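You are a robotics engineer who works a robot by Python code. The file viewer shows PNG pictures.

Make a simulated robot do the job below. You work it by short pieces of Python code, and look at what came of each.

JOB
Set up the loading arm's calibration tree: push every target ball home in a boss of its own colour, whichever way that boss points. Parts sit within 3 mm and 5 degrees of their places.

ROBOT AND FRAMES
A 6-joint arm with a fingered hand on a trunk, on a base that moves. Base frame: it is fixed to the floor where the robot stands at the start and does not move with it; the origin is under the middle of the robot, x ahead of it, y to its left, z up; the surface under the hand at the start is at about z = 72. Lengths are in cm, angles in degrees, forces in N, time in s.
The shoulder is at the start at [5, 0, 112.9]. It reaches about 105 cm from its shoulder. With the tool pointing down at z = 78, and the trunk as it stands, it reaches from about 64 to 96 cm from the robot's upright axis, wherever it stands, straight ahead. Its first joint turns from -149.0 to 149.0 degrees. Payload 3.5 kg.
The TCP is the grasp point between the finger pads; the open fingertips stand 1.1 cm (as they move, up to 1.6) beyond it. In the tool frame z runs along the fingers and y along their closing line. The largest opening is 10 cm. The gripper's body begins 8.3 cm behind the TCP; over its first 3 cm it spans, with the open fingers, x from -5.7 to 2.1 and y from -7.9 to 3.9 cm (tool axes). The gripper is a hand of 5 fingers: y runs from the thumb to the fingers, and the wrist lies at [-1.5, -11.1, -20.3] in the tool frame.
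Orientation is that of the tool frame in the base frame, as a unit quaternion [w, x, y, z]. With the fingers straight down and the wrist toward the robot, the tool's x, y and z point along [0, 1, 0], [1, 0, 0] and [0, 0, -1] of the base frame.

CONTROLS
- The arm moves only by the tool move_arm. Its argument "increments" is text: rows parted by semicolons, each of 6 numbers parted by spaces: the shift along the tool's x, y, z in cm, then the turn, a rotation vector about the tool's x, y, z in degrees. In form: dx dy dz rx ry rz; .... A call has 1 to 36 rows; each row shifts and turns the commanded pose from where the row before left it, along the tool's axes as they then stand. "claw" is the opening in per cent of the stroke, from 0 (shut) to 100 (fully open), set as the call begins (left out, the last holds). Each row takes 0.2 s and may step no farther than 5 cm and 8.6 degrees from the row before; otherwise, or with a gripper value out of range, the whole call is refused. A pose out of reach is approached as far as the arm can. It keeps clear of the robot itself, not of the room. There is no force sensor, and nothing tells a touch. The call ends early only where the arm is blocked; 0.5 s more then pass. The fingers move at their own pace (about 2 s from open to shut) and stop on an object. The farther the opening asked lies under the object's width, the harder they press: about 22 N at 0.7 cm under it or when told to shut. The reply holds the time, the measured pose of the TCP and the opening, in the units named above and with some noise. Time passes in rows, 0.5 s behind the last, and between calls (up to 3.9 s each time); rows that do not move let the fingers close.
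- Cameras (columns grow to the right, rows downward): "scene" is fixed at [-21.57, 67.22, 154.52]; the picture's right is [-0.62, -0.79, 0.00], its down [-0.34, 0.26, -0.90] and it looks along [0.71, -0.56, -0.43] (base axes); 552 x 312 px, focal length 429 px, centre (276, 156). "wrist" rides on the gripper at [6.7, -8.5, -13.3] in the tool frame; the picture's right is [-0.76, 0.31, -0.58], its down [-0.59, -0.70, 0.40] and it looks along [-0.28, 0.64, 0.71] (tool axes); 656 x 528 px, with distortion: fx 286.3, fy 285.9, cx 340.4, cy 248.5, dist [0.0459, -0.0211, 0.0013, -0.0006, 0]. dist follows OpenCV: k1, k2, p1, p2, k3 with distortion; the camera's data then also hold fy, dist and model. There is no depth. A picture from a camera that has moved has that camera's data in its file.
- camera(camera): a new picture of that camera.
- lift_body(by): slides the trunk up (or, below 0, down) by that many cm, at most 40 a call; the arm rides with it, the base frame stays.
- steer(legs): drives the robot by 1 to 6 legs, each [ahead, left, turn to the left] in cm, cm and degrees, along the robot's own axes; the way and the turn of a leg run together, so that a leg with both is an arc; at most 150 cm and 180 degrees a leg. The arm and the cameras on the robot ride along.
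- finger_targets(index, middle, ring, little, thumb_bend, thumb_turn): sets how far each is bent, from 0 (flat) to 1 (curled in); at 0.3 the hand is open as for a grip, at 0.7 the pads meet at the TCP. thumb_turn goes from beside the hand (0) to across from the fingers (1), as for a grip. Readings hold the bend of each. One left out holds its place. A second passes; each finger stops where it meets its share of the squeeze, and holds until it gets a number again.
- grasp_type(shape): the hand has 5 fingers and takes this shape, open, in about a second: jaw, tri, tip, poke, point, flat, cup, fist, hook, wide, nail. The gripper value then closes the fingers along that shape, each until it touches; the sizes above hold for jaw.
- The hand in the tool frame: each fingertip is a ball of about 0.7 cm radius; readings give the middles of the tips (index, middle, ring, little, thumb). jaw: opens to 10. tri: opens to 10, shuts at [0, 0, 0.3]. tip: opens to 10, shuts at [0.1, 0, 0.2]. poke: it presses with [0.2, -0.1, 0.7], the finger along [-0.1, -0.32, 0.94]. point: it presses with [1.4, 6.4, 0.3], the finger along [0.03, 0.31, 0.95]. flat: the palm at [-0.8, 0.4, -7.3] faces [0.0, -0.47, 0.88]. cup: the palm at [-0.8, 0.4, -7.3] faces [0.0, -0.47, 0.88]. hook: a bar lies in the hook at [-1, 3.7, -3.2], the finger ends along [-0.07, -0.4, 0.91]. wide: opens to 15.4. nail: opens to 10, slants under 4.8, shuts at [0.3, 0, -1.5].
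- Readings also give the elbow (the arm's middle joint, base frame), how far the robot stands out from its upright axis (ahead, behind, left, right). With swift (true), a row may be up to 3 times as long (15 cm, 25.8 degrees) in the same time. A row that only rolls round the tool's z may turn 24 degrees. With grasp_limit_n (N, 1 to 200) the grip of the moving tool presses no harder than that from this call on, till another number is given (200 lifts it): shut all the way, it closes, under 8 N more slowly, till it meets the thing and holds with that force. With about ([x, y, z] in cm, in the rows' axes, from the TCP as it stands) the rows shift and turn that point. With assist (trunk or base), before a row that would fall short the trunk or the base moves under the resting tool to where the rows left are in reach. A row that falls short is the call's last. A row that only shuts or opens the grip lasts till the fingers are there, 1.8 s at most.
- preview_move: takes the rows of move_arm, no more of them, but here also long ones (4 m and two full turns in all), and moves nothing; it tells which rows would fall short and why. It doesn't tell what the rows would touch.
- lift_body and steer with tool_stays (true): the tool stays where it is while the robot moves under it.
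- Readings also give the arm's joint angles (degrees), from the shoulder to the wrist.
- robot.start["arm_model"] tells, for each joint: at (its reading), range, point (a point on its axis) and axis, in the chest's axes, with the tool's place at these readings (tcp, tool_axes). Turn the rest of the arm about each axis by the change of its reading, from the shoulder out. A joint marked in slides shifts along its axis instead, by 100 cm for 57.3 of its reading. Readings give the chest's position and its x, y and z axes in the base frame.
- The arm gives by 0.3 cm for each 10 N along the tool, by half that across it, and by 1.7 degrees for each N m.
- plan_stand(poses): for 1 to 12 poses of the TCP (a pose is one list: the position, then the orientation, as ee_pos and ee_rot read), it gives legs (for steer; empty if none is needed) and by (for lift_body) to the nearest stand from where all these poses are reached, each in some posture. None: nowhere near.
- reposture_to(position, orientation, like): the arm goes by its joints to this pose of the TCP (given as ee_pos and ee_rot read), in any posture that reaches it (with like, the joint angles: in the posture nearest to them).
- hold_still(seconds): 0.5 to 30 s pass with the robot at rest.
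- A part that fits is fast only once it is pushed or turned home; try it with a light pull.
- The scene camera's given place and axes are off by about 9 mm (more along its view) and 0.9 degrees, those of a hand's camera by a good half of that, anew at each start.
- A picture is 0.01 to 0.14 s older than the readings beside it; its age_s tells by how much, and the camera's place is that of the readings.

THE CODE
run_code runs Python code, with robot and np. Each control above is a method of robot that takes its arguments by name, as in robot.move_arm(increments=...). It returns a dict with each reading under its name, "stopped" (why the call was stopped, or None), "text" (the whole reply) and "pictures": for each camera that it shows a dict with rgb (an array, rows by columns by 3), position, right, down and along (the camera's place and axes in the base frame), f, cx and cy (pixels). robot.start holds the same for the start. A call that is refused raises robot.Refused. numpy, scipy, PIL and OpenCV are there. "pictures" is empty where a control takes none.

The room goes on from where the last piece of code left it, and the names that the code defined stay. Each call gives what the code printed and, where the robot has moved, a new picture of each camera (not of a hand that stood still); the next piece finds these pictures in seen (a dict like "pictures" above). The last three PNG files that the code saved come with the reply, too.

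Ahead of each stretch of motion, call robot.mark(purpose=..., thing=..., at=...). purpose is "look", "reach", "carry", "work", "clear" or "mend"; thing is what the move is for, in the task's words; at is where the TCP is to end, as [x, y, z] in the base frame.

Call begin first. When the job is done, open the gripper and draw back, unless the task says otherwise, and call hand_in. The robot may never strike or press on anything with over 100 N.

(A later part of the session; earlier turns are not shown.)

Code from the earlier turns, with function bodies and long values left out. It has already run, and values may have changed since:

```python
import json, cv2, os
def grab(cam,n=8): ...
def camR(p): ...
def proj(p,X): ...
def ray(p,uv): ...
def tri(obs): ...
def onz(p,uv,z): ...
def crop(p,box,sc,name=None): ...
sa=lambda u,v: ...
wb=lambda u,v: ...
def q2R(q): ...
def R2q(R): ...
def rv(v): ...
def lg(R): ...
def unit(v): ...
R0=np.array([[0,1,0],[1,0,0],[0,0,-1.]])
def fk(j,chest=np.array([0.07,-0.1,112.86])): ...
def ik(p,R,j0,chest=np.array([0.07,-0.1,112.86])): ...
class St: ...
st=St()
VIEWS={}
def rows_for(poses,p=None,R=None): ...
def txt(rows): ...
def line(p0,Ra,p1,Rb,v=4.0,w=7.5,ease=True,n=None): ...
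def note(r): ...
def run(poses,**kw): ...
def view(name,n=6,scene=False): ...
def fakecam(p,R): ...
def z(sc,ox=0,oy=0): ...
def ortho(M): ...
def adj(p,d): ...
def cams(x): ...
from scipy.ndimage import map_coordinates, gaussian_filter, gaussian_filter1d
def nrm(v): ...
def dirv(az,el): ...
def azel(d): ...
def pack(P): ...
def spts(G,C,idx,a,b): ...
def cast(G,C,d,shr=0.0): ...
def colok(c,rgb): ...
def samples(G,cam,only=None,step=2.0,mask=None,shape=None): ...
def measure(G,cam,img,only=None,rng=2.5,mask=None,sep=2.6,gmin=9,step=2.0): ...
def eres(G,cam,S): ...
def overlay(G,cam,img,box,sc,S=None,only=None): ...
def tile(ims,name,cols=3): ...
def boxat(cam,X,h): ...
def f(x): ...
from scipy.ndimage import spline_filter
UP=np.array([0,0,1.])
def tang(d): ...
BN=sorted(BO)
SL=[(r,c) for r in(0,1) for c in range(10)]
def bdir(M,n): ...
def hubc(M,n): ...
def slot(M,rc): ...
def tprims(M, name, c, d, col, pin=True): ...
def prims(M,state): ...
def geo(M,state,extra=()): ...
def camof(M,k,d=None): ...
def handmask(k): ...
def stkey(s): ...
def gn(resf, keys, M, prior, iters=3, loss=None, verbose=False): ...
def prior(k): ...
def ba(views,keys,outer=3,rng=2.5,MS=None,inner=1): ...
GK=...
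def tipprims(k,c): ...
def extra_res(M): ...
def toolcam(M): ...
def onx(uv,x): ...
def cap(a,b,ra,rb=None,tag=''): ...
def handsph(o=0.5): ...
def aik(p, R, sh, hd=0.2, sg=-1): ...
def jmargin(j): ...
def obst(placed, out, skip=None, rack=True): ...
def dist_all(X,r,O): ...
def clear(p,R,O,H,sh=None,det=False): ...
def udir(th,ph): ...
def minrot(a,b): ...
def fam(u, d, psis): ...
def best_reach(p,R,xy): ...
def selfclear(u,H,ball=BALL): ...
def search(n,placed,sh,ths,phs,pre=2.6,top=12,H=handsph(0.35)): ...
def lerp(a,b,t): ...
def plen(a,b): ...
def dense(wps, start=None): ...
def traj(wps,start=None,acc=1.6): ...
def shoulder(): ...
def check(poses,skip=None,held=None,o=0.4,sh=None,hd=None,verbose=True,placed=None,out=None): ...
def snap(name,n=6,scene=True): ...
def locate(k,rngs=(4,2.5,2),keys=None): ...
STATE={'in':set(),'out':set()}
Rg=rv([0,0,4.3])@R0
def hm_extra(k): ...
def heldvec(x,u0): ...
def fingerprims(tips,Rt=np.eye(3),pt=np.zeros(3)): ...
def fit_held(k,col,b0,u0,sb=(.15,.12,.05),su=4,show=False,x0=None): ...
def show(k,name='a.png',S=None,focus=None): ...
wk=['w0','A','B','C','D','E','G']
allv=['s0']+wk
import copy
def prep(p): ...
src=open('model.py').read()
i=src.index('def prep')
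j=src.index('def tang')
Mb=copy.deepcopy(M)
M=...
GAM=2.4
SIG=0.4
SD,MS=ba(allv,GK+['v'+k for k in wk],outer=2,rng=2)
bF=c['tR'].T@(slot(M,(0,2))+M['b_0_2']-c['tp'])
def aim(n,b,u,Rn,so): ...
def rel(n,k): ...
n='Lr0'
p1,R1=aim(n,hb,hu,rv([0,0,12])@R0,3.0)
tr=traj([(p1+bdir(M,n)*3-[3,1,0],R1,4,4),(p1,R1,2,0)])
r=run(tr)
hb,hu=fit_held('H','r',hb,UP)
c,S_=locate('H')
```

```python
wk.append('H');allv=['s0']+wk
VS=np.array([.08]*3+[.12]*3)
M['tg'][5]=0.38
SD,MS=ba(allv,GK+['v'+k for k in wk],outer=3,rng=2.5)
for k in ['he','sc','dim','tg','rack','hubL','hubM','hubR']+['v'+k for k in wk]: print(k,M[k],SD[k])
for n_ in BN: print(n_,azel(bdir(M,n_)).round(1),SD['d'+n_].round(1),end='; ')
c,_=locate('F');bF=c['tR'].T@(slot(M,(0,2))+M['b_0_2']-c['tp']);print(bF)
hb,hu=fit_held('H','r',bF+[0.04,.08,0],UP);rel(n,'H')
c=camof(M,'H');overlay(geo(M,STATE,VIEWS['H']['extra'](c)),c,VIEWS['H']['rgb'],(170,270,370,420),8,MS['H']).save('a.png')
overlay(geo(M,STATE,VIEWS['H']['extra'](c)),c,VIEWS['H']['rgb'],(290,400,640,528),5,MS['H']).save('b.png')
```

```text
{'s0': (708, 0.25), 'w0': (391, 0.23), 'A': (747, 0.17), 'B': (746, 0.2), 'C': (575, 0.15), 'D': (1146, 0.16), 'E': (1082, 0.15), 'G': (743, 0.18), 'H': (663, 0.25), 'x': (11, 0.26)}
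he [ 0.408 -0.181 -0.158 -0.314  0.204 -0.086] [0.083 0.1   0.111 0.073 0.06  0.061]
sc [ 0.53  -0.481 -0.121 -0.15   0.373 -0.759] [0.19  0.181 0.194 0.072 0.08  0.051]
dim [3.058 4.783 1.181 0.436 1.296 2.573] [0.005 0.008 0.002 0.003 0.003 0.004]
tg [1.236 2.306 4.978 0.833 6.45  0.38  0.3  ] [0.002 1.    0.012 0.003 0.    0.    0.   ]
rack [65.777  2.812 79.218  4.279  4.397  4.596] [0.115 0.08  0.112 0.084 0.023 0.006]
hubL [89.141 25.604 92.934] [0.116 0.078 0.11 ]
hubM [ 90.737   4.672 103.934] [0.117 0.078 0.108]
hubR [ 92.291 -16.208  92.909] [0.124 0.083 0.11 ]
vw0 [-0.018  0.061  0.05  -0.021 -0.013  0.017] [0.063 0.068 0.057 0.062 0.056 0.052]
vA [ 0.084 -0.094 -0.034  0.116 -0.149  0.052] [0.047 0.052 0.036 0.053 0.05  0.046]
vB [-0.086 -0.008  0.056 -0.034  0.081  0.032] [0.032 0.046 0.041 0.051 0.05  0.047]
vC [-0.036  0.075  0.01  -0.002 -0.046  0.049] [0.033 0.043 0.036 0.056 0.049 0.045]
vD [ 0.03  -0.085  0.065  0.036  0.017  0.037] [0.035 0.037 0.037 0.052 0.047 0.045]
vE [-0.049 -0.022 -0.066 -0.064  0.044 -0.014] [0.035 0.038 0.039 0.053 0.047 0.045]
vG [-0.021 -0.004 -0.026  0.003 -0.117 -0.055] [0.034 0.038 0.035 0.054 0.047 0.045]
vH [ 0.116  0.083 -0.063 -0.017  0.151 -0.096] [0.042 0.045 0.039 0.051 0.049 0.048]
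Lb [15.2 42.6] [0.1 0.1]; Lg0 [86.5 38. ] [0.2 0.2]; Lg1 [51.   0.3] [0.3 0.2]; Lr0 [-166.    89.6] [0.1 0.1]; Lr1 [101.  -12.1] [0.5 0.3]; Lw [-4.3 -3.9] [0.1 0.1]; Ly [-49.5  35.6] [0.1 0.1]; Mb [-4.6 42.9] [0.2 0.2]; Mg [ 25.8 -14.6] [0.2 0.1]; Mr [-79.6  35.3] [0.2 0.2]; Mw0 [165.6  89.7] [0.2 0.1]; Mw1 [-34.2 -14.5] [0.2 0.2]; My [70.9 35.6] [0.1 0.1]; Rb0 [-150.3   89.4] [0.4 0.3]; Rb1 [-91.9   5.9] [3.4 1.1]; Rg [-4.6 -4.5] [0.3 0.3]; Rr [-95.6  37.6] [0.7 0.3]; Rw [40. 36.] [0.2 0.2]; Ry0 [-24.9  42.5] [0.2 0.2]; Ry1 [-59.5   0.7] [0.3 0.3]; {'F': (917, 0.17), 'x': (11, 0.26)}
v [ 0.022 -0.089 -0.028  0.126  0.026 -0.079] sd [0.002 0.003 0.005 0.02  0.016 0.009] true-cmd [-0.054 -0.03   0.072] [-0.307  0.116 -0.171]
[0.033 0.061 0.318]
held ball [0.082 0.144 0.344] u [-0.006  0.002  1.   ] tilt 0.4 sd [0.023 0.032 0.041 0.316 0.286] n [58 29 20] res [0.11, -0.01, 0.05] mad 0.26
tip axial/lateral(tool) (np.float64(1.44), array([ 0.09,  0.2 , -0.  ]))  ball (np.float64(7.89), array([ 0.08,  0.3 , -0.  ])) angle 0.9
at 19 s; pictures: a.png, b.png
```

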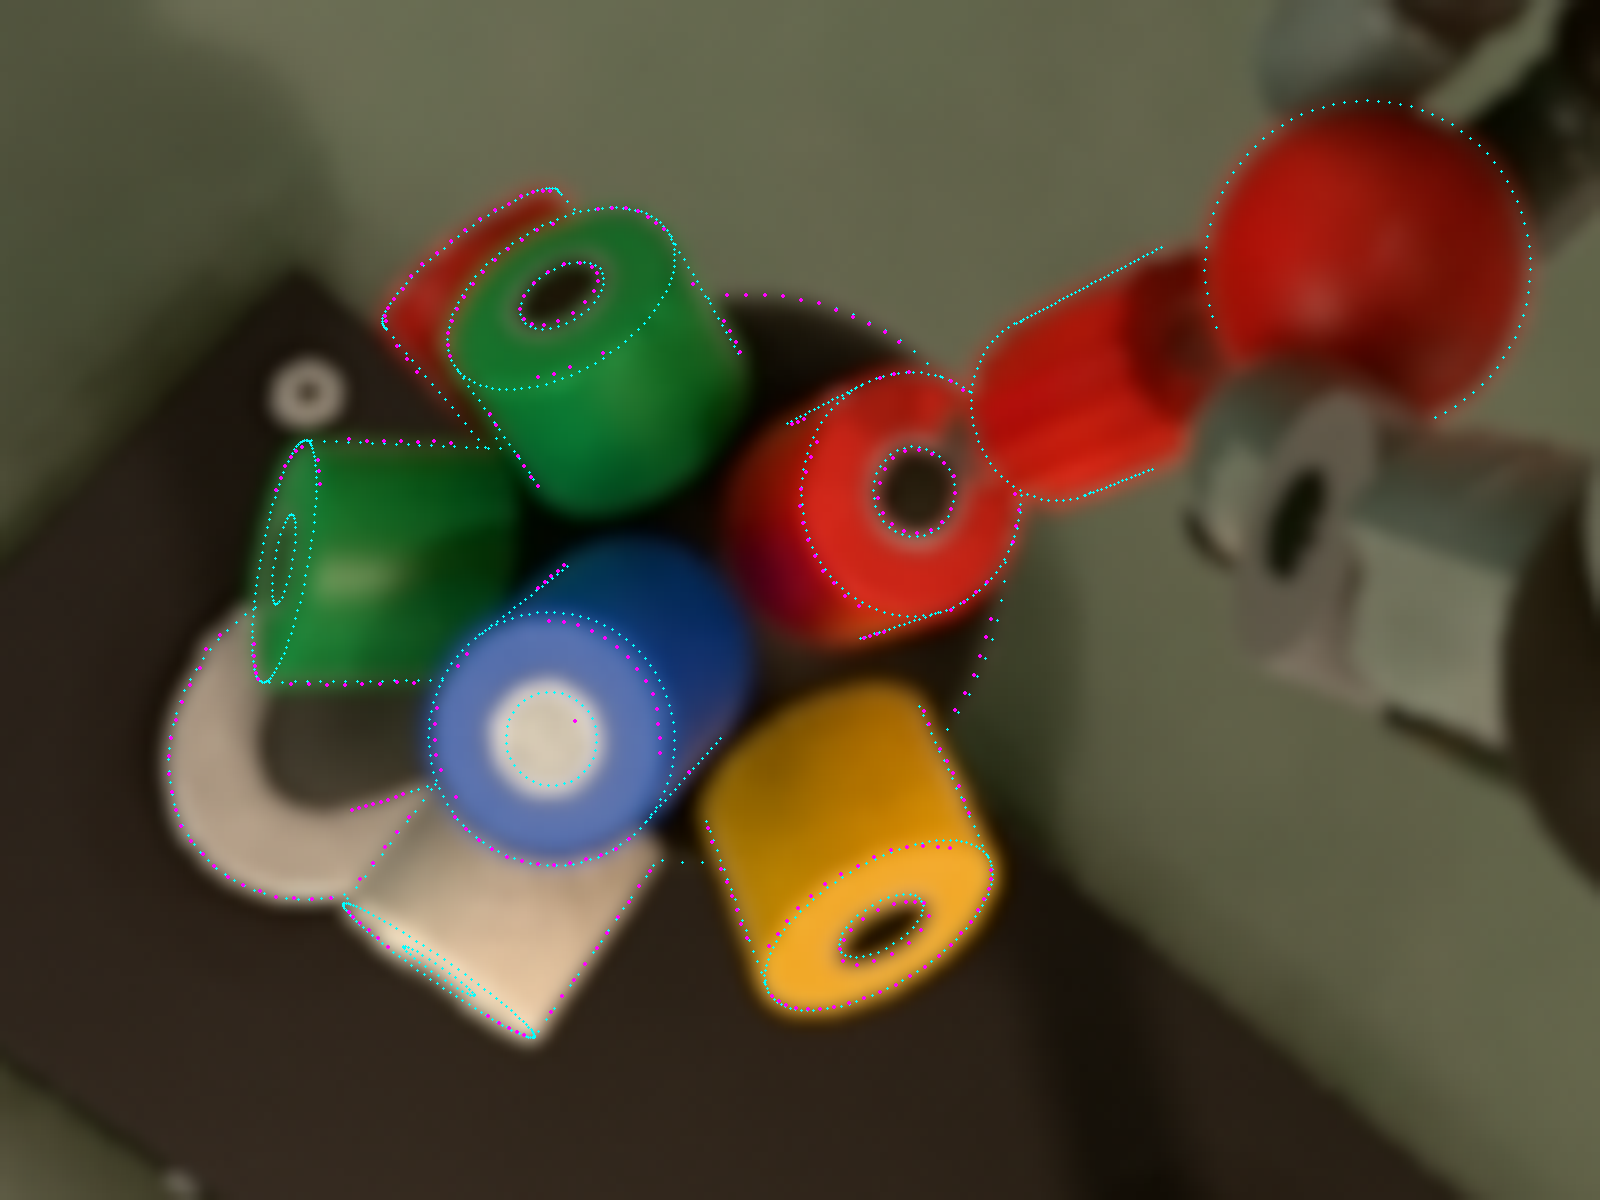

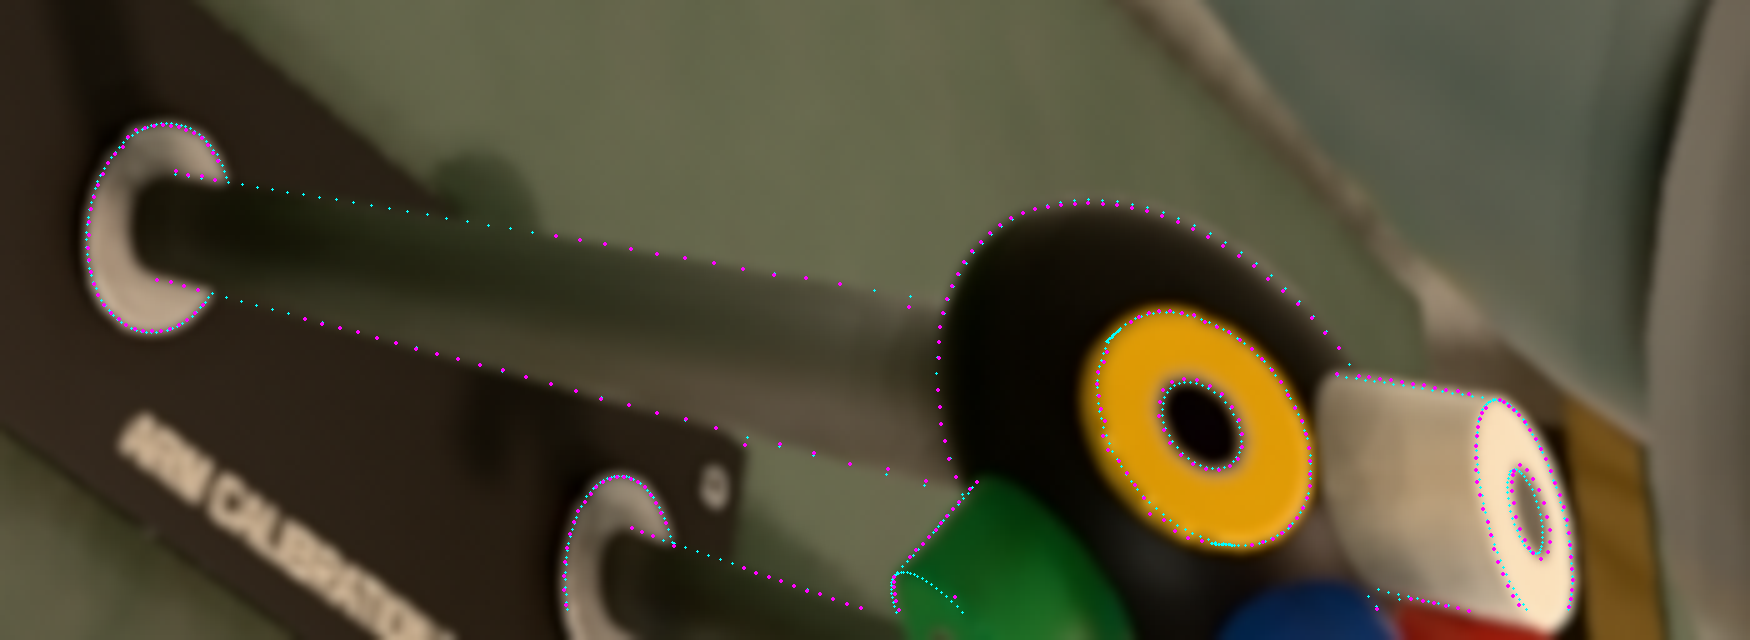

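```python
def corr(k):
    c=camof(M,k);p=VIEWS[k];dR=p['cR']@c['tR'].T;dp=p['cp']-c['tp']
    return lambda pr:(pr[0]+dp,dR@pr[1])
cf=corr('H');Rn=camof(M,'H')['tR']
a1=cf(aim(n,hb,hu,Rn,2.1));a2=cf(aim(n,hb,hu,Rn,0.5))
tr=traj([(*a1,0.8,0),(*a2,0.55,0)]);check(tr,skip=n,o=0)
robot.mark(purpose='work',thing='red target ball',at=cf(aim(n,hb,hu,Rn,0))[0].tolist())
r=run(tr);print(r['fingertips'])
snap('I',8);VIEWS['I']['extra']=VIEWS['H']['extra'];c,S_=locate('I');hb2,hu2=fit_held('I','r',hb,hu);rel(n,'I');show('I',S=S_)
```

```text
rows 5 clear [ 5.52 51.5  28.06] @ [4 4 4] held 9.0 @ 0 jm 9.6 @ 0 dj [0. 0. 0. 0. 0. 1. 0.] end [-16.  98.   0.  17.  -3. -62.   5.]
t 20.2 pos [89.1, 25.47, 103.55] err [ 0.126  0.019 -0.077] rot err [0.03 0.01 0.23] gap 1.67 j [-16.3, 98.3, 0.0, 16.9, -2.7, -61.8, 4.9] chest [0.08, 0.14, 112.81] STOP: None
[[0.89, 1.56, 0.43], [-0.89, 1.63, 0.25], [-2.25, -1.89, -5.48], [-3.17, -1.76, -6.27], [0.01, -1.52, 0.22]]
{'I': (613, 0.27), 'x': (11, 0.26)}
v [-0.01   0.021  0.017  0.009  0.009 -0.174] sd [0.005 0.004 0.006 0.014 0.018 0.013] true-cmd [ 0.148  0.014 -0.094] [ 0.009  0.042 -0.061]
held ball [0.068 0.139 0.357] u [-0.01   0.011  1.   ] tilt 0.6 sd [0.022 0.031 0.04  0.375 0.321] n [57 28 21] res [0.08, -0.09, 0.05] mad 0.24
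tip axial/lateral(tool) (np.float64(-1.0), array([-0.08,  0.07, -0.  ]))  ball (np.float64(5.45), array([-0.03,  0.02, -0.  ])) angle 0.7
at 20 s; pictures: scene, wrist, a.png
```

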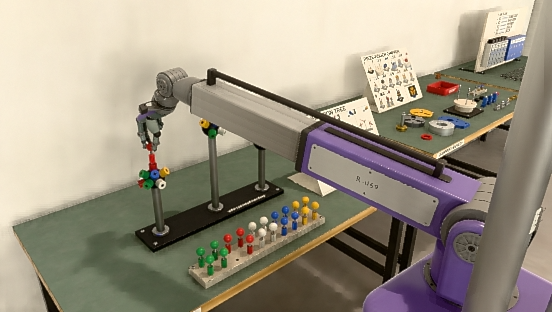

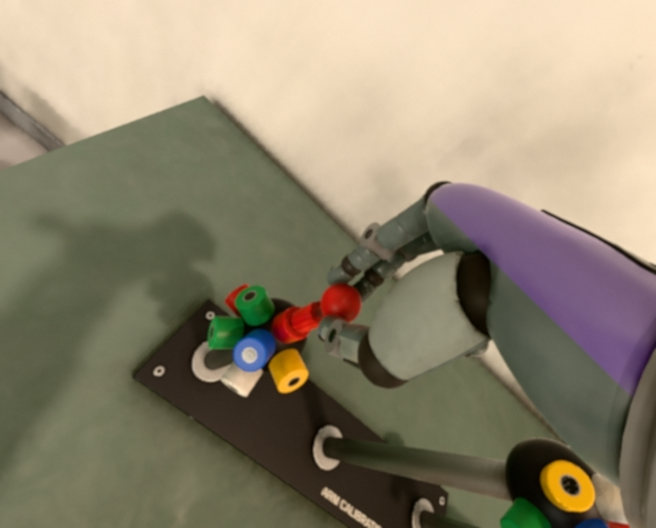

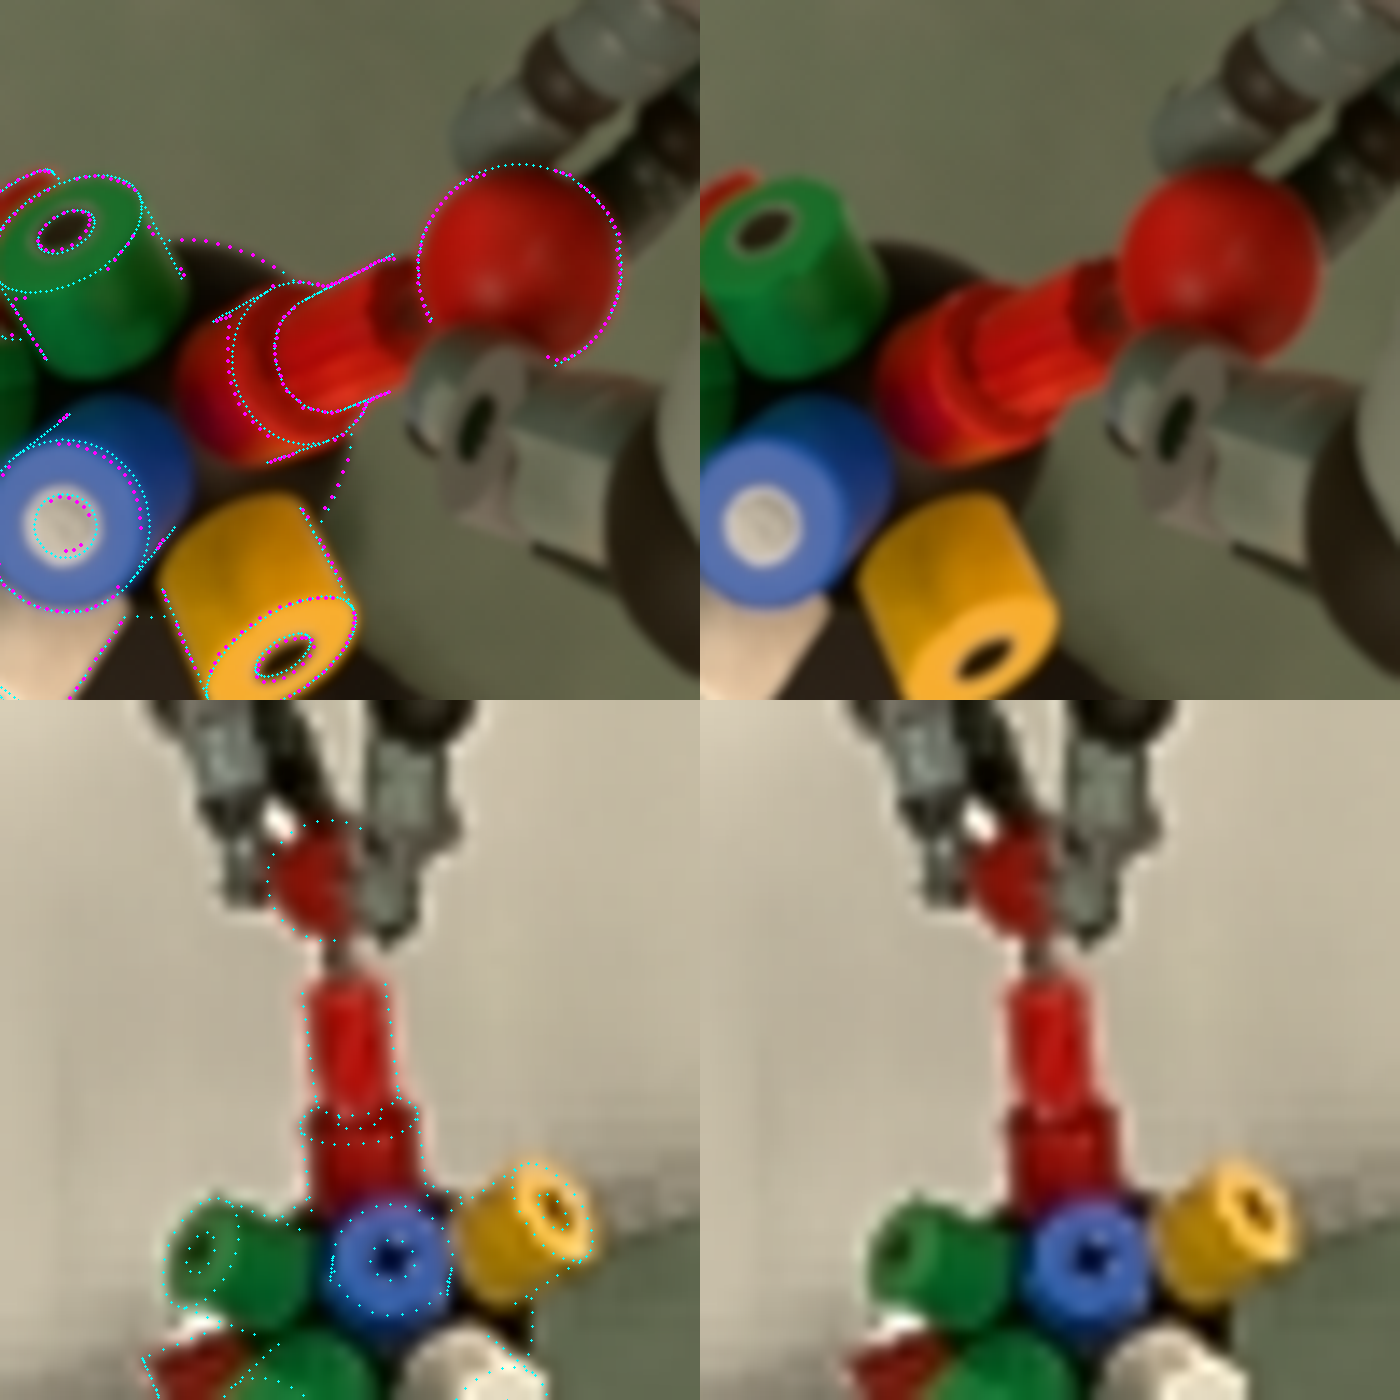

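```python
a3=cf(aim(n,hb,hu,Rn,-0.5))
r=run(traj([(*a3,0.4,0)]));print(r['fingertips'])
snap('J',8);VIEWS['J']['extra']=VIEWS['I']['extra'];c,S_=locate('J');hb2,hu2=fit_held('J','r',hb,hu,sb=(.1,.1,.3));rel(n,'J');show('J',S=S_)
```

```text
t 20.9 pos [88.97, 25.57, 103.03] err [0.003 0.117 0.403] rot err [-0.2  -0.1   0.07] gap 1.69 j [-16.3, 97.8, 0.0, 16.8, -2.7, -61.2, 5.0] chest [0.0, 0.11, 112.83] STOP: None
[[0.89, 1.56, 0.43], [-0.89, 1.63, 0.25], [-2.25, -1.89, -5.48], [-3.17, -1.76, -6.27], [0.01, -1.52, 0.22]]
{'J': (620, 0.29), 'x': (11, 0.26)}
v [-0.105  0.085 -0.009  0.033  0.105  0.002] sd [0.004 0.004 0.006 0.015 0.018 0.014] true-cmd [0.108 0.031 0.411] [ 0.042 -0.164 -0.077]
held ball [0.04  0.173 0.343] u [ 0.03  -0.049  0.998] tilt 3.6 sd [0.032 0.043 0.062 0.599 0.423] n [60 29 12] res [0.05, 0.26, -0.06] mad 0.33
tip axial/lateral(tool) (np.float64(-1.47), array([ 0.18, -0.29,  0.  ]))  ball (np.float64(4.97), array([-0.03,  0.01, -0.  ])) angle 3.3
at 21 s; pictures: scene, wrist, a.png
```

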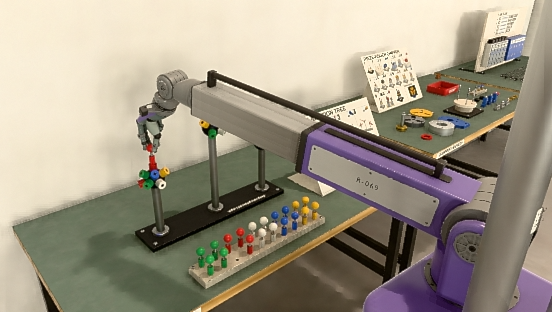

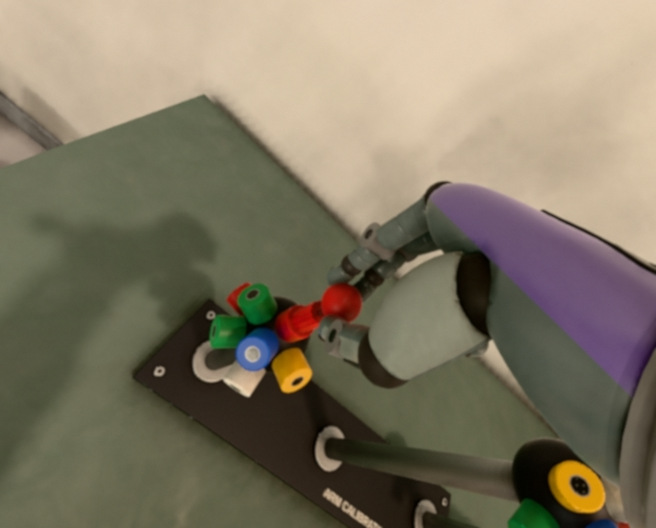

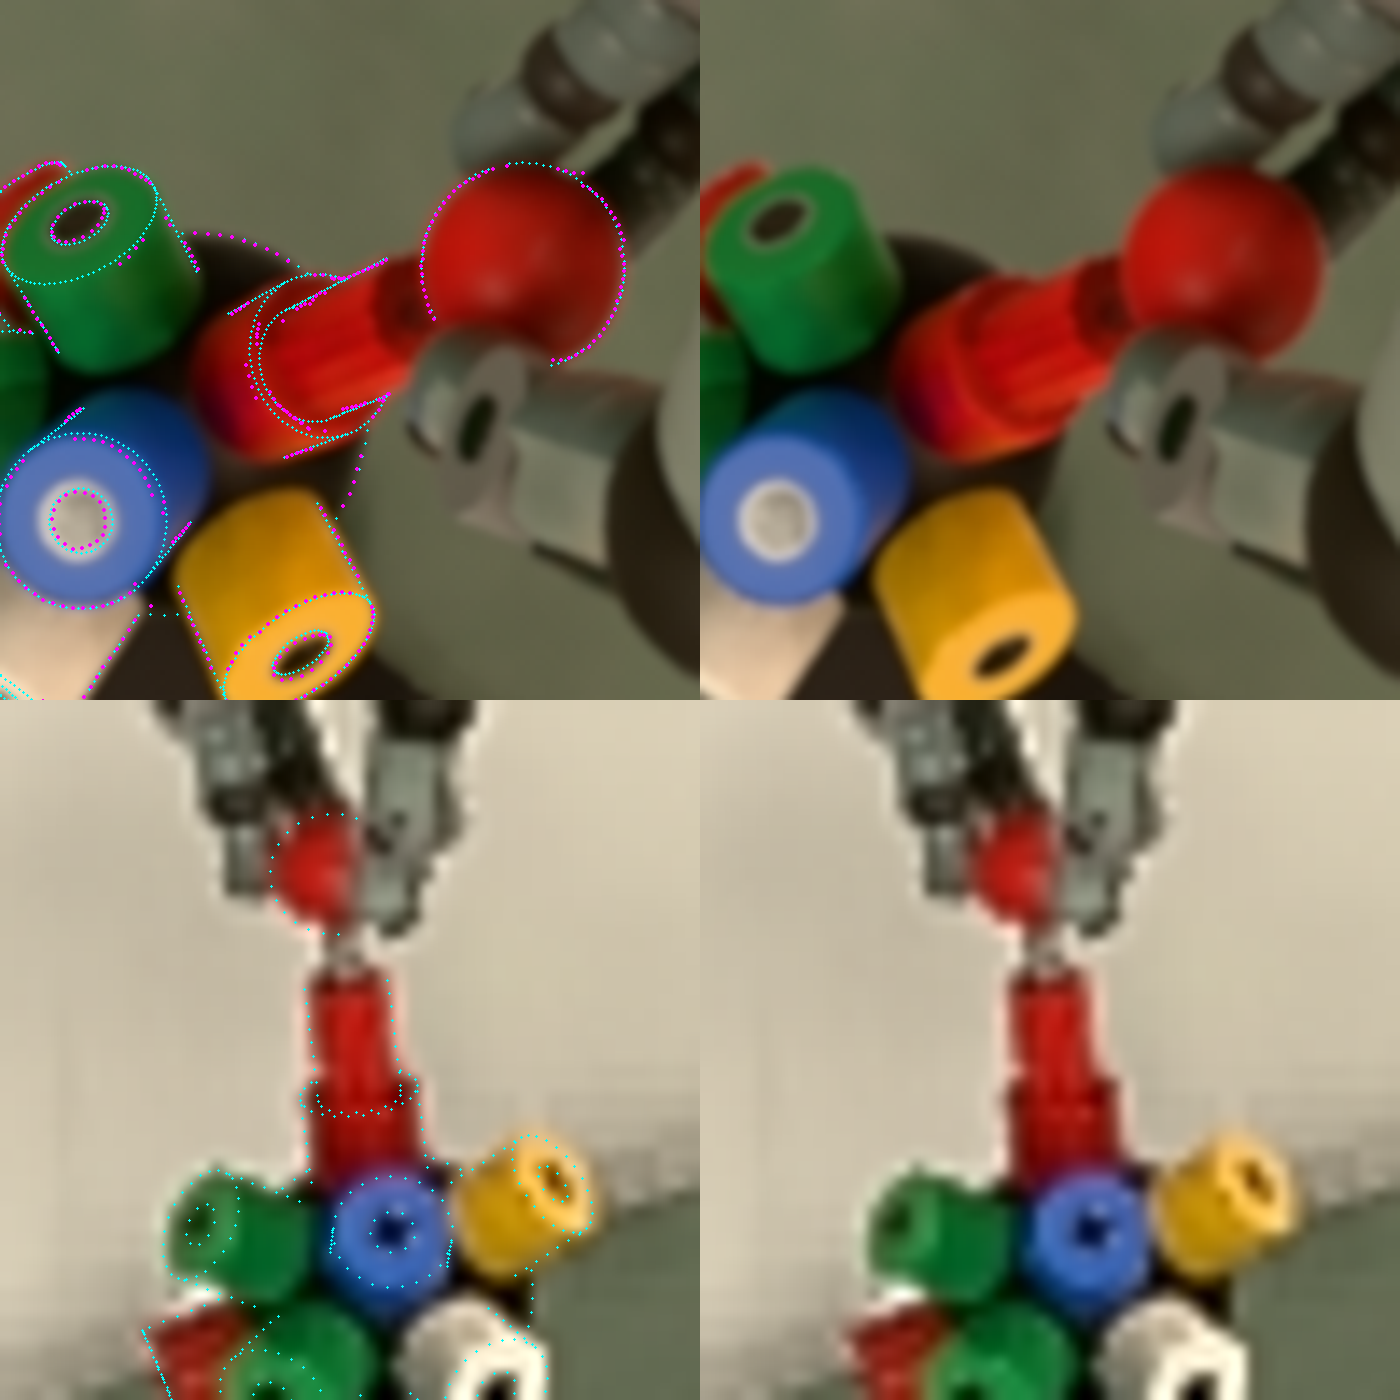

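```python
a4=cf(aim(n,hb,hu,Rn,0.2))
r=run(traj([(*a4,0.6,0)]));print(r['fingertips'])
snap('K',8);VIEWS['K']['extra']=VIEWS['I']['extra'];c,S_=locate('K');hb2,hu2=fit_held('K','r',hb,hu,sb=(.1,.1,.3),su=0.3);rel(n,'K')
```

```text
t 22.0 pos [89.1, 25.53, 103.17] err [ 0.128  0.078 -0.157] rot err [-0.02 -0.24  0.07] gap 1.66 j [-16.3, 98.1, 0.0, 16.8, -2.7, -61.6, 5.0] chest [0.22, 0.05, 112.91] STOP: None
[[0.86, 1.66, 0.35], [-0.9, 1.66, 0.35], [-2.25, -1.89, -5.48], [-3.17, -1.76, -6.27], [0.01, -1.52, 0.22]]
{'K': (625, 0.28), 'x': (11, 0.26)}
v [-0.041 -0.03   0.023  0.043  0.231  0.009] sd [0.004 0.004 0.006 0.014 0.018 0.013] true-cmd [ 0.107  0.032 -0.18 ] [-0.014  0.015 -0.084]
held ball [0.052 0.18  0.41 ] u [-0.005  0.005  1.   ] tilt 0.2 sd [0.031 0.041 0.06  0.258 0.223] n [58 27 12] res [0.03, -0.12, 0.74] mad 0.26
tip axial/lateral(tool) (np.float64(-1.44), array([-0.04,  0.04, -0.  ]))  ball (np.float64(5.01), array([-0.02,  0.02, -0.  ])) angle 0.3
at 22 s; pictures: scene, wrist
```

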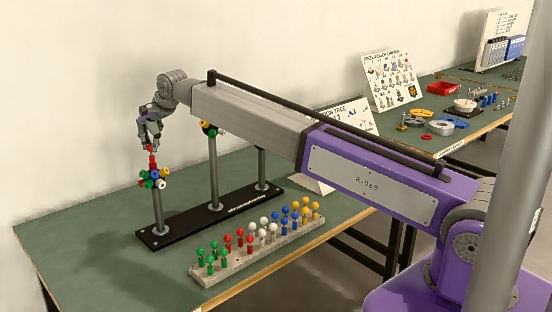

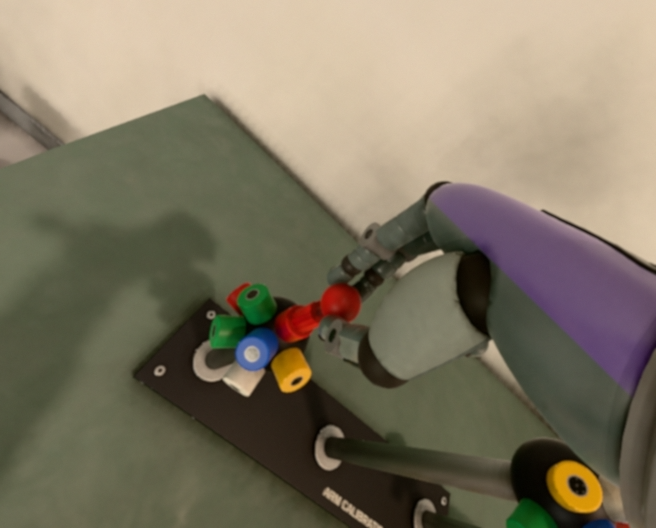

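```python
STATE['in'].add('Lr0');BALL=np.array([0.03,0.05,0.32])
seq=['Lr1','Mr','Rr','Rb1','Rb0','Mb','Lb','Ry1','Ry0','Ly','My','Lg0','Lg1','Mg','Rg','Lw','Mw0','Mw1','Rw']
xs=[5,10,15,20];ys=list(range(-50,51,10));H=handsph(0.4)
def job_margin(n,placed,sh,u=UP,cmin=1.3,ps=np.arange(-120,121,10.)):
    d=bdir(M,n);O=obst(placed,set(SL),None);R=fam(u,-d,ps);p=hubc(M,n)+d*9.3-R@BALL;pp=p+d*3.6
    c=np.minimum(clear(p+d*.45,R,O,H,sh),clear(pp,R,O,H,sh));m=np.minimum(jmargin(aik(pp,R,sh)),jmargin(aik(p,R,sh)));m=np.where(c>cmin,m,-99);i=m.argmax();return m[i],ps[i],c[i]
for i,n_ in enumerate(seq):
    if n_=='Rb1': continue
    print(n_)
    for x in xs: print('  x',x,' '.join('%4d'%job_margin(n_,set(seq[:i])|{'Lr0'},np.array([x,y,112.9]))[0] for y in ys))
for col in(0,3,5,7,9):
    print('slot',col)
    for x in xs:
        o=[]
        for y in ys:
            R=np.array([Rg]*2);p=slot(M,(0,col))-R@BALL+np.array([[0,0,0],[0,0,7.]]);o.append(jmargin(aik(p,R,np.array([x,y,112.9]))).min())
        print('  x',x,' '.join('%4d'%v for v in o))
print('y   ',' '.join('%4d'%v for v in ys))
```

```text
Lr1
  x 5  -99  -99  -99  -99  -83  -65  -48  -34  -22  -14   -8
  x 10  -99  -99  -99  -93  -72  -53  -36  -21   -9    0    5
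  x 15  -99  -99  -99  -83  -62  -42  -24   -9    3   13   19
  x 20  -99  -99  -97  -74  -52  -32  -13    3   16   27   32
Mr
  x 5   12   22   29   31   30   23   13    0  -15  -33  -53
  x 10   24   32   37   40   42   37   26   12   -3  -22  -43
  x 15   32   39   44   45   44   43   39   25    7  -11  -33
  x 20   37   44   43   39   39   38   40   35   19   -1  -23
Rr
  x 5  -16  -13  -13  -17  -25  -35  -48  -64  -81  -99  -99
  x 10   -1    1    1   -3  -10  -21  -35  -51  -70  -90  -99
  x 15   13   16   16   11    3   -8  -22  -39  -58  -79  -99
  x 20   27   25   23   21   17    4  -10  -28  -47  -69  -91
Rb0
  x 5   -7    1    7   10   10    6    0  -10  -23  -38  -55
  x 10    6   15   22   25   24   20   13    3  -10  -25  -43
  x 15   19   30   36   36   36   35   27   16    2  -13  -32
  x 20   33   36   36   36   36   36   36   29   15   -1  -20
Mb
  x 5   17   29   39   40   39   37   38   40   41   36   27
  x 10   27   37   41   39   35   34   35   38   40   41   35
  x 15   35   42   40   32   29   30   30   33   37   41   38
  x 20   40   40   34   25   22   20   23   26   31   40   42
Lb
  x 5  -32  -10   10   24   36   44   45   41   41   42   45
  x 10  -23    0   21   33   43   42   39   36   33   35   38
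  x 15  -14    9   29   42   44   36   30   25   22   25   31
  x 20   -6   18   36   45   38   29   23   15    8   14   21
Ry1
  x 5  -99  -99  -99  -99  -99  -99  -99  -99  -99  -99  -99
  x 10  -99  -99  -99  -99  -99  -99  -99  -99  -99  -99  -99
  x 15  -99  -99  -99  -99  -99  -99  -99  -99  -99  -99  -99
  x 20  -99  -99  -99  -99  -99  -99  -99  -99  -99  -99  -99
Ry0
  x 5   37   42   44   43   43   40   35   26   13   -5  -26
  x 10   44   43   43   42   45   45   42   35   24    5  -17
  x 15   40   36   33   35   38   41   44   42   33   15   -7
  x 20   29   25   25   27   29   33   39   44   40   25    1
Ly
  x 5   -6   10   22   32   39   43   42   42   44   40   34
  x 10    3   19   31   41   43   43   41   41   41   43   44
  x 15   12   27   39   39   35   34   34   36   37   41   44
  x 20   20   34   37   31   25   20   22   27   31   36   42
My
  x 5  -61  -39  -19   -1   14   27   36   39   37   33   26
  x 10  -51  -29   -8   10   27   40   44   45   45   40   34
  x 15  -42  -19    2   22   39   42   40   40   40   45   44
  x 20  -33  -10   12   33   40   35   32   31   32   36   44
Lg0
  x 5  -99  -99  -77  -55  -36  -18   -2   10   20   27   29
  x 10  -99  -90  -67  -45  -24   -5   10   24   34   41   42
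  x 15  -99  -81  -57  -34  -13    6   23   38   46   46   45
  x 20  -97  -72  -48  -24   -2   17   35   41   40   40   40
Lg1
  x 5  -88  -63  -38  -15    5   25   36   39   43   44   38
  x 10  -81  -55  -30   -6   15   36   43   44   43   34   31
  x 15  -74  -48  -22    2   25   40   43   41   29   21   21
  x 20  -68  -41  -15   10   34   43   39   29   20   19   20
Mg
  x 5    2   22   30   27   19   18   20   22   30   31   31
  x 10   11   31   36   29   19   19   21   23   26   29   33
  x 15   21   35   39   22   17   19   22   22   22   26   32
  x 20   29   42   33   16   16   17   17   13   14   19   25
Rg
  x 5   27   30   30   29   28   25   25   12   -2    7   -5
  x 10   31   31   27   23   24   26   26   23    4   11    4
  x 15   33   26   20   17   17   23   27   27   12   13   13
  x 20   31   21   13    8   10   16   27   28   21   16   18
Lw
  x 5  -12   -2    0   11   30   30   28   26   24   25   25
  x 10   -3    4    1   21   31   30   23   19   17   22   26
  x 15    5    7    7   31   33   25   17   13   10   16   27
  x 20   12   11   15   34   29   18    9    2    2   10   20
Mw0
  x 5  -38  -23  -11   -2    4    7    7    3   -2  -12  -24
  x 10  -26  -10    1   11   18   21   21   17   10    1  -11
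  x 15  -14    1   14   24   27   27   27   27   24   13    0
  x 20   -2   13   27   27   27   27   27   27   27   26   12
Mw1
  x 5   25   33   28   21   15   18   26   34   38   29   10
  x 10   32   35   28   16   14   18   18   28   44   38   20
  x 15   33   32   22   16   14   19   17   16   34   43   30
  x 20   34   27   17   14   14   17   16   17   23   44   39
Rw
  x 5   22   32   38   42   41   40   36   32   25   15    2
  x 10   33   41   42   41   41   41   42   41   34   23   11
  x 15   42   43   41   32   28   29   35   39   40   31   20
  x 20   45   41   29   18   13   14   21   30   36   39   27
slot 0
  x 5  -13   11   33   40   23    8    0   -4   -2    6   20
  x 10   -5   19   40   30   11   -4  -15  -19  -16   -7    7
  x 15    1   27   40   20    0  -17  -29  -34  -31  -20   -3
  x 20    7   34   35   11  -11  -30  -43  -49  -45  -33  -15
slot 3
  x 5   17   39   36   19    7    0   -1    3   13   29   40
  x 10   27   40   25    7   -6  -14  -16  -10    0   17   36
  x 15   35   36   14   -5  -20  -29  -31  -25  -12    5   26
  x 20   40   28    4  -16  -33  -43  -45  -38  -24   -5   17
slot 5
  x 5   36   39   22   10    2    0    4   14   29   40   28
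  x 10   40   28   10   -3  -12  -14   -9    1   17   36   37
  x 15   39   17   -1  -17  -26  -29  -23  -11    5   26   40
  x 20   31    7  -13  -30  -41  -43  -37  -24   -5   16   39
slot 7
  x 5   39   26   12    4    2    6   15   29   40   28    6
  x 10   31   13    0   -9  -12   -8    2   17   36   38   15
  x 15   20    1  -14  -24  -27  -22  -11    5   25   40   23
  x 20   10  -10  -27  -38  -42  -36  -23   -5   16   39   30
slot 9
  x 5   29   15    7    4    7   16   30   40   28    6  -16
  x 10   16    1   -7  -10   -6    2   17   36   38   15   -8
  x 15    4  -11  -21  -25  -21  -10    5   25   40   24   -1
  x 20   -7  -24  -36  -40  -35  -23   -5   15   39   31    5
y     -50  -40  -30  -20  -10    0   10   20   30   40   50
at 22 s; pictures: none, as the robot has not moved
```

```python
for sh in([17,-40,112.9],[17,-55,112.9],[20,-55,100]):
  for placed in({'Rr','Rb0'},set()):
    r_=search('Rb1',placed,np.array(sh),range(40,91,10),list(range(-40,31,10))+[135,150,165,180,195],pre=2.3);r_=r_[r_[:,4]>2];r_=r_[np.argsort(-r_[:,0])]
    print(sh,placed)
    for th in range(40,91,10):
        q=r_[r_[:,1]==th][:1];print(np.round(q,1))
for sh in([17,-40,112.9],[10,-30,112.9]):
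    r_=search('Ry1',{'Rr','Rb0','Rb1'},np.array(sh),range(0,41,10),range(-180,180,30),pre=3);r_=r_[r_[:,4]>4];r_=r_[np.argsort(-r_[:,0])]
    print('Ry1',sh)
    for th in range(0,41,10):
        q=r_[r_[:,1]==th][:2];print(np.round(q,1))
```

```text
[17, -40, 112.9] {'Rr', 'Rb0'}
[[  0.4  40.    0.   50.    7.8   1.4   0.4  16.8   1.3   2.3  89.4   0.   17.5  31.7 -92.8  32.7]]
[[  0.9  50.    0.   50.    2.    1.1   0.9  16.9   1.3   0.4  90.5   0.   18.6  25.  -96.7  28.2]]
[[  1.1  60.    0.   40.    7.3   1.2   1.1  17.2   1.4  -1.8  91.9   0.   17.6  17.7 -91.4  19.5]]
[[  1.   70.   10.   30.   12.6   1.7   1.   17.5   1.1  -2.8  92.5   0.   16.6  15.9 -85.6   3.7]]
[[  1.2  80.   10.   30.   10.6   1.2   1.6  17.6   1.1  -5.4  93.1   0.   16.9   7.8 -86.8   0.6]]
[[  1.3  90.   10.   20.   21.2   1.3   1.4  17.9   1.1  -8.3  93.5   0.   14.8  -1.4 -77.7  -3.1]]
[17, -40, 112.9] set()
[[  0.4  40.    0.   50.    7.8   3.4   0.4  16.8   1.3   2.3  89.4   0.   17.5  31.7 -92.8  32.7]]
[[  0.9  50.    0.   50.    2.    3.3   0.9  16.9   1.3   0.4  90.5   0.   18.6  25.  -96.7  28.2]]
[[   1.3   60.   150.  -130.     5.8    2.2    1.3   17.8    0.6    0.1   91.     0.    17.3   36.5 -104.5 -166.2]]
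[[   2.    70.   150.  -110.    10.6    2.1    2.    17.8    0.4   -2.2   92.2    0.    17.    28.8 -102.3 -159.7]]
[[   2.    80.   150.   -80.     7.7    2.     2.4   17.9    0.3   -4.7   92.9    0.    17.4   21.3 -103.4 -151.7]]
[[  2.   90.   10.   30.    9.1   2.7   2.   17.7   1.1  -8.   93.4   0.   17.1  -0.4 -87.5  -2.5]]
[17, -55, 112.9] {'Rr', 'Rb0'}
[[  0.4  40.    0.   50.    4.3   1.4   0.4  16.8   1.3  -8.6  89.4   0.   18.   31.8 -87.   42. ]]
[[  0.7  50.    0.   40.    6.5   1.6   0.7  17.    1.3 -10.6  90.8   0.   17.6  24.4 -83.9  33.2]]
[[  0.6  60.   10.   20.   19.1   2.5   0.6  17.7   1.2 -12.   91.2   0.   15.1  21.6 -70.6  12.7]]
[[  1.   70.   10.   30.    4.8   1.7   1.   17.5   1.1 -13.8  92.4   0.   17.8  14.4 -82.7  14.3]]
[[  1.   80.   20.   20.   10.5   1.4   1.   17.8   0.7 -15.3  92.8   0.   16.7  11.1 -76.7  -0.8]]
[[  1.3  90.   10.   20.    9.1   1.3   1.4  17.9   1.1 -19.4  93.4   0.   16.9  -4.5 -78.1   8.2]]
[17, -55, 112.9] set()
[[  0.4  40.    0.   50.    4.3   3.4   0.4  16.8   1.3  -8.6  89.4   0.   18.   31.8 -87.   42. ]]
[[  0.7  50.    0.   40.    6.5   3.3   0.7  17.    1.3 -10.6  90.8   0.   17.6  24.4 -83.9  33.2]]
[[   1.3   60.   150.  -130.     3.4    2.2    1.3   17.8    0.6  -10.8   90.9    0.    18.1   38.   -97.9 -157.5]]
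[[   2.    70.   150.  -110.     3.3    2.1    2.    17.8    0.4  -13.1   92.1    0.    18.1   30.   -96.9 -150.1]]
[[   1.7   80.   150.   -90.     9.8    2.     1.7   17.6    0.3  -16.    93.     0.    16.8   20.   -90.7 -145.6]]
[[   1.6   90.   165.  -100.    22.8    1.6    1.9   17.     0.9  -22.4   92.2    0.    13.6   -2.5  -76.1 -149.2]]
[20, -55, 100] {'Rr', 'Rb0'}
[[   0.8   40.     0.    60.     2.6    0.9    0.8   16.7    1.3   -8.7   98.2    0.    18.3   33.9 -102.2   53.1]]
[[   0.9   50.     0.    50.     2.5    1.1    0.9   16.9    1.3  -10.6   99.7    0.    18.3   26.1 -100.4   42.2]]
[[  1.1  60.    0.   40.    4.8   1.2   1.1  17.2   1.4 -13.  101.3   0.   17.8  17.4 -97.   33. ]]
[[  1.   70.   10.   30.    8.7   1.7   1.   17.5   1.1 -14.3 102.    0.   17.1  14.2 -91.9  17.2]]
[[  1.2  80.   10.   30.    4.3   1.2   1.6  17.6   1.1 -16.7 102.5   0.   17.9   6.4 -94.7  12.9]]
[[  1.3  90.   10.   20.   12.    1.3   1.4  17.9   1.1 -20.2 103.2   0.   16.3  -4.6 -88.    8.2]]
[20, -55, 100] set()
[[   0.8   40.     0.    60.     2.6    3.4    0.8   16.7    1.3   -8.7   98.2    0.    18.3   33.9 -102.2   53.1]]
[[   0.9   50.     0.    50.     2.5    3.3    0.9   16.9    1.3  -10.6   99.7    0.    18.3   26.1 -100.4   42.2]]
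[[   1.3   60.   150.  -130.     8.5    2.2    1.3   17.8    0.6  -11.2  100.5    0.    17.2   39.2 -105.1 -151. ]]
[[   2.    70.   150.  -110.     7.4    2.1    2.    17.8    0.4  -13.6  101.7    0.    17.3   31.  -104.9 -144.7]]
[[   2.    80.   150.   -80.     2.3    2.     2.4   17.9    0.3  -15.9  102.2    0.    18.3   23.6 -107.7 -137.4]]
[[   1.6   90.   165.  -100.    23.3    1.6    1.9   17.     0.9  -23.3  102.8    0.    13.    -2.7  -86.7 -148.7]]
Ry1 [17, -40, 112.9]
[[  1.3   0.    0.  140.   38.3   2.8   1.3  14.1   1.3   5.7  82.    0.    7.6  55.6 -76.7 113.6]
 [  0.8   0.    0.  130.   34.5   3.2   0.8  14.2   1.3   4.9  82.    0.    6.6  53.4 -70.4 106.7]]
[[   2.4   10.   150.   160.    35.3    2.5    2.4   14.2    1.4    5.4   81.2    0.     6.8   59.1  -73.4  126.5]
 [   2.2   10.  -180.   150.    33.8    2.6    2.2   14.4    1.3    4.2   82.9    0.     6.5   52.3  -71.7  125.8]]
[[  2.7  20.  120.  170.   27.6   2.8   2.7  13.7   1.3   5.4  76.9   0.    5.3  71.3 -64.1 119.3]
 [  2.6  20.  150.  170.   25.9   2.6   2.9  14.2   1.4   3.6  80.7   0.    5.   58.6 -63.2 132.6]]
[[   3.    30.   150.   170.    13.8    3.     3.    13.8    1.3    0.1   78.5    0.     2.6   58.9  -44.9  128.7]
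 [   2.8   30.  -180.   160.    19.     2.8    3.2   14.8    1.4   -2.    84.5    0.     3.6   36.3  -54.6  147.2]]
[[   3.2   40.  -180.   160.     7.7    3.2    3.2   14.6    1.4   -7.2   83.1    0.     2.    21.   -40.   160.5]
 [   2.8   40.  -150.   130.     9.5    2.8    3.    16.     1.    -7.9   88.9    0.     4.6   10.6  -62.1  159.9]]
Ry1 [10, -30, 112.9]
[[  1.3   0.    0.  140.   31.3   2.8   1.3  14.1   1.3  13.3  83.    0.   12.5  55.2 -83.5 110.1]
 [  0.8   0.    0.  130.   36.8   3.2   0.8  14.2   1.3  12.8  83.    0.   11.4  53.5 -77.3 102.7]]
[[   2.4   10.   150.   160.    34.3    2.5    2.4   14.2    1.4   13.3   82.3    0.    11.6   58.7  -80.7  123.3]
 [   2.2   10.  -180.   150.    36.4    2.6    2.2   14.4    1.3   12.3   83.8    0.    11.2   52.4  -78.6  121.5]]
[[  2.7  20.  120.  170.   40.6   2.8   2.7  13.7   1.3  13.7  78.6   0.   10.1  69.9 -72.3 118.1]
 [  2.6  20.  150.  170.   41.6   2.6   2.9  14.2   1.4  12.2  81.9   0.    9.7  58.8 -71.  129. ]]
[[   3.    30.   150.   170.    36.9    3.     3.    13.8    1.3    9.7   80.     0.     7.1   60.2  -53.9  124. ]
 [   2.8   30.  -180.   160.    30.9    2.8    3.2   14.8    1.4    7.6   85.2    0.     7.9   39.9  -61.   138.9]]
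[[   3.2   40.  -180.   160.    22.     3.2    3.2   14.6    1.4    3.5   83.9    0.     5.9   29.9  -45.3  146.7]
 [   2.8   40.  -150.   130.    20.5    2.8    3.    16.     1.     2.1   89.     0.     8.4   15.3  -64.4  149. ]]
at 22 s; pictures: none, as the robot has not moved
```

```python
src=r'''
OFF={'rack':(np.array([-0.05,-0.02,0.07]),np.array([-0.28,0.12,-0.15])),'tree':(np.zeros(3),np.zeros(3))}
def cmd(pr,o): return (pr[0]-OFF[o][0],rv(-OFF[o][1])@pr[1])
def score(wps,skipA=None,heldv=None,o=0.4,sh=None,start=None,placed=None,out=None,skip=None):
    D=dense(wps,start)[::4];p=np.array([q[0] for q in D]);R=np.array([q[1] for q in D]);return p,R
def gpose(rc,yaw=0,u=UP):
    R=fam(u,-UP,np.array([-(4.3+yaw)]))[0];b=slot(M,rc)+M['b_%d_%d'%rc];return b-R@BALL,R
def ballrel(k,rc):
    c=camof(M,k);v=c['tR'].T@(slot(M,rc)+M['b_%d_%d'%rc]-c['tp']);print('ball in tool',v,'tips',VIEWS[k]['tips'][[0,1,4]].tolist());return v
def setoff(k,o):
    c=camof(M,k);p=VIEWS[k];OFF[o]=(c['tp']-p['cp'],lg(c['tR']@p['cR'].T))
def runz(poses,nz=1,**kw):
    return run([(st.p.copy(),st.R.copy())]*nz+list(poses),**kw)
'''
exec(src);open('cycle.py','w').write(src)
rc=(0,3);g=cmd(gpose(rc),'rack');d=bdir(M,'Lr0')
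tr=traj([(st.p+d*5.5,st.R,2.0,(2.5,3)),(st.p+d*5.5+[-9,-2,0],rv([0,0,10])@R0,4.2,(4,8)),(g[0]+[1.5,0,11],g[1],4.4,(10,4)),(g[0]+[0,0,3.5],g[1],3.2,1),(*g,1.6,0)])
check(tr[:-3],skip='Lr0');check(tr[2:],skip=rc);print(np.array([t[0] for t in tr]))
```

```text
rows 13 clear [ 3.44 40.64  9.09] @ [12 12 12] held 9.0 @ 0 jm 1.2 @ 12 dj [1. 4. 0. 2. 1. 4. 1.] end [ -8.  81.   0.   0.  -3. -43.   6.]
rows 14 clear [ 0.27 39.82  3.88] @ [13 13 13] held 9.0 @ 0 jm 1.2 @ 10 dj [1. 4. 0. 2. 1. 4. 1.] end [ -8.  74.   0.   1.  -4. -37.   6.]
[[ 88.981  25.449 104.595]
 [ 88.988  25.444 106.576]
 [ 87.519  25.11  108.621]
 [ 83.638  24.243 108.82 ]
 [ 79.984  22.717 107.571]
 [ 77.068  20.706 105.189]
 [ 74.585  18.544 102.374]
 [ 72.168  16.362  99.501]
 [ 69.754  14.184  96.627]
 [ 67.498  12.197  93.744]
 [ 65.552  10.587  90.814]
 [ 64.108   9.596  87.775]
 [ 63.411   9.506  84.674]
 [ 63.072   9.506  82.189]
 [ 63.07    9.506  80.597]
 [ 63.07    9.506  79.468]]
at 22 s; pictures: none, as the robot has not moved
```

```python
robot.mark(purpose='clear',thing='red target ball',at=(st.p+d*4).tolist())
r=runz([],claw=33);print(r['fingertips'])
robot.mark(purpose='reach',thing='red target ball',at=g[0].tolist())
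r=run(tr);print(r['fingertips'])
snap('g2');c,S_=locate('g2');v=ballrel('g2',rc);show('g2',S=S_,focus=c['tp'])
```

```text
t 24.3 pos [89.06, 25.57, 103.45] err [0.088 0.118 0.123] rot err [ 0.05 -0.15  0.07] gap 3.67 j [-16.3, 98.1, 0.0, 16.9, -2.7, -61.7, 5.0] chest [0.17, 0.16, 112.85] STOP: None
[[0.87, 2.39, 0.3], [-0.86, 2.33, 0.37], [-2.43, -1.61, -4.1], [-3.34, -1.58, -4.97], [0.06, -2.49, 0.24]]
t 28.5 pos [63.25, 9.45, 79.54] err [ 0.18  -0.056  0.072] rot err [ 0.06 -0.19 -0.17] gap 3.65 j [-8.4, 74.6, 0.0, 0.8, -3.5, -37.5, 5.9] chest [0.06, 0.08, 112.93] STOP: None
[[0.87, 2.39, 0.3], [-0.86, 2.33, 0.37], [-2.43, -1.61, -4.1], [-3.34, -1.58, -4.97], [0.06, -2.49, 0.24]]
{'g2': (1164, 0.18), 'x': (11, 0.26)}
v [ 0.055 -0.116  0.024 -0.018  0.052  0.026] sd [0.002 0.002 0.003 0.015 0.012 0.007] true-cmd [ 0.06  -0.01   0.048] [-0.143  0.028  0.144]
ball in tool [ 0.028 -0.061  0.298] tips [[0.87, 2.39, 0.3], [-0.86, 2.33, 0.37], [0.06, -2.49, 0.24]]
at 29 s; pictures: scene, wrist, a.png
```

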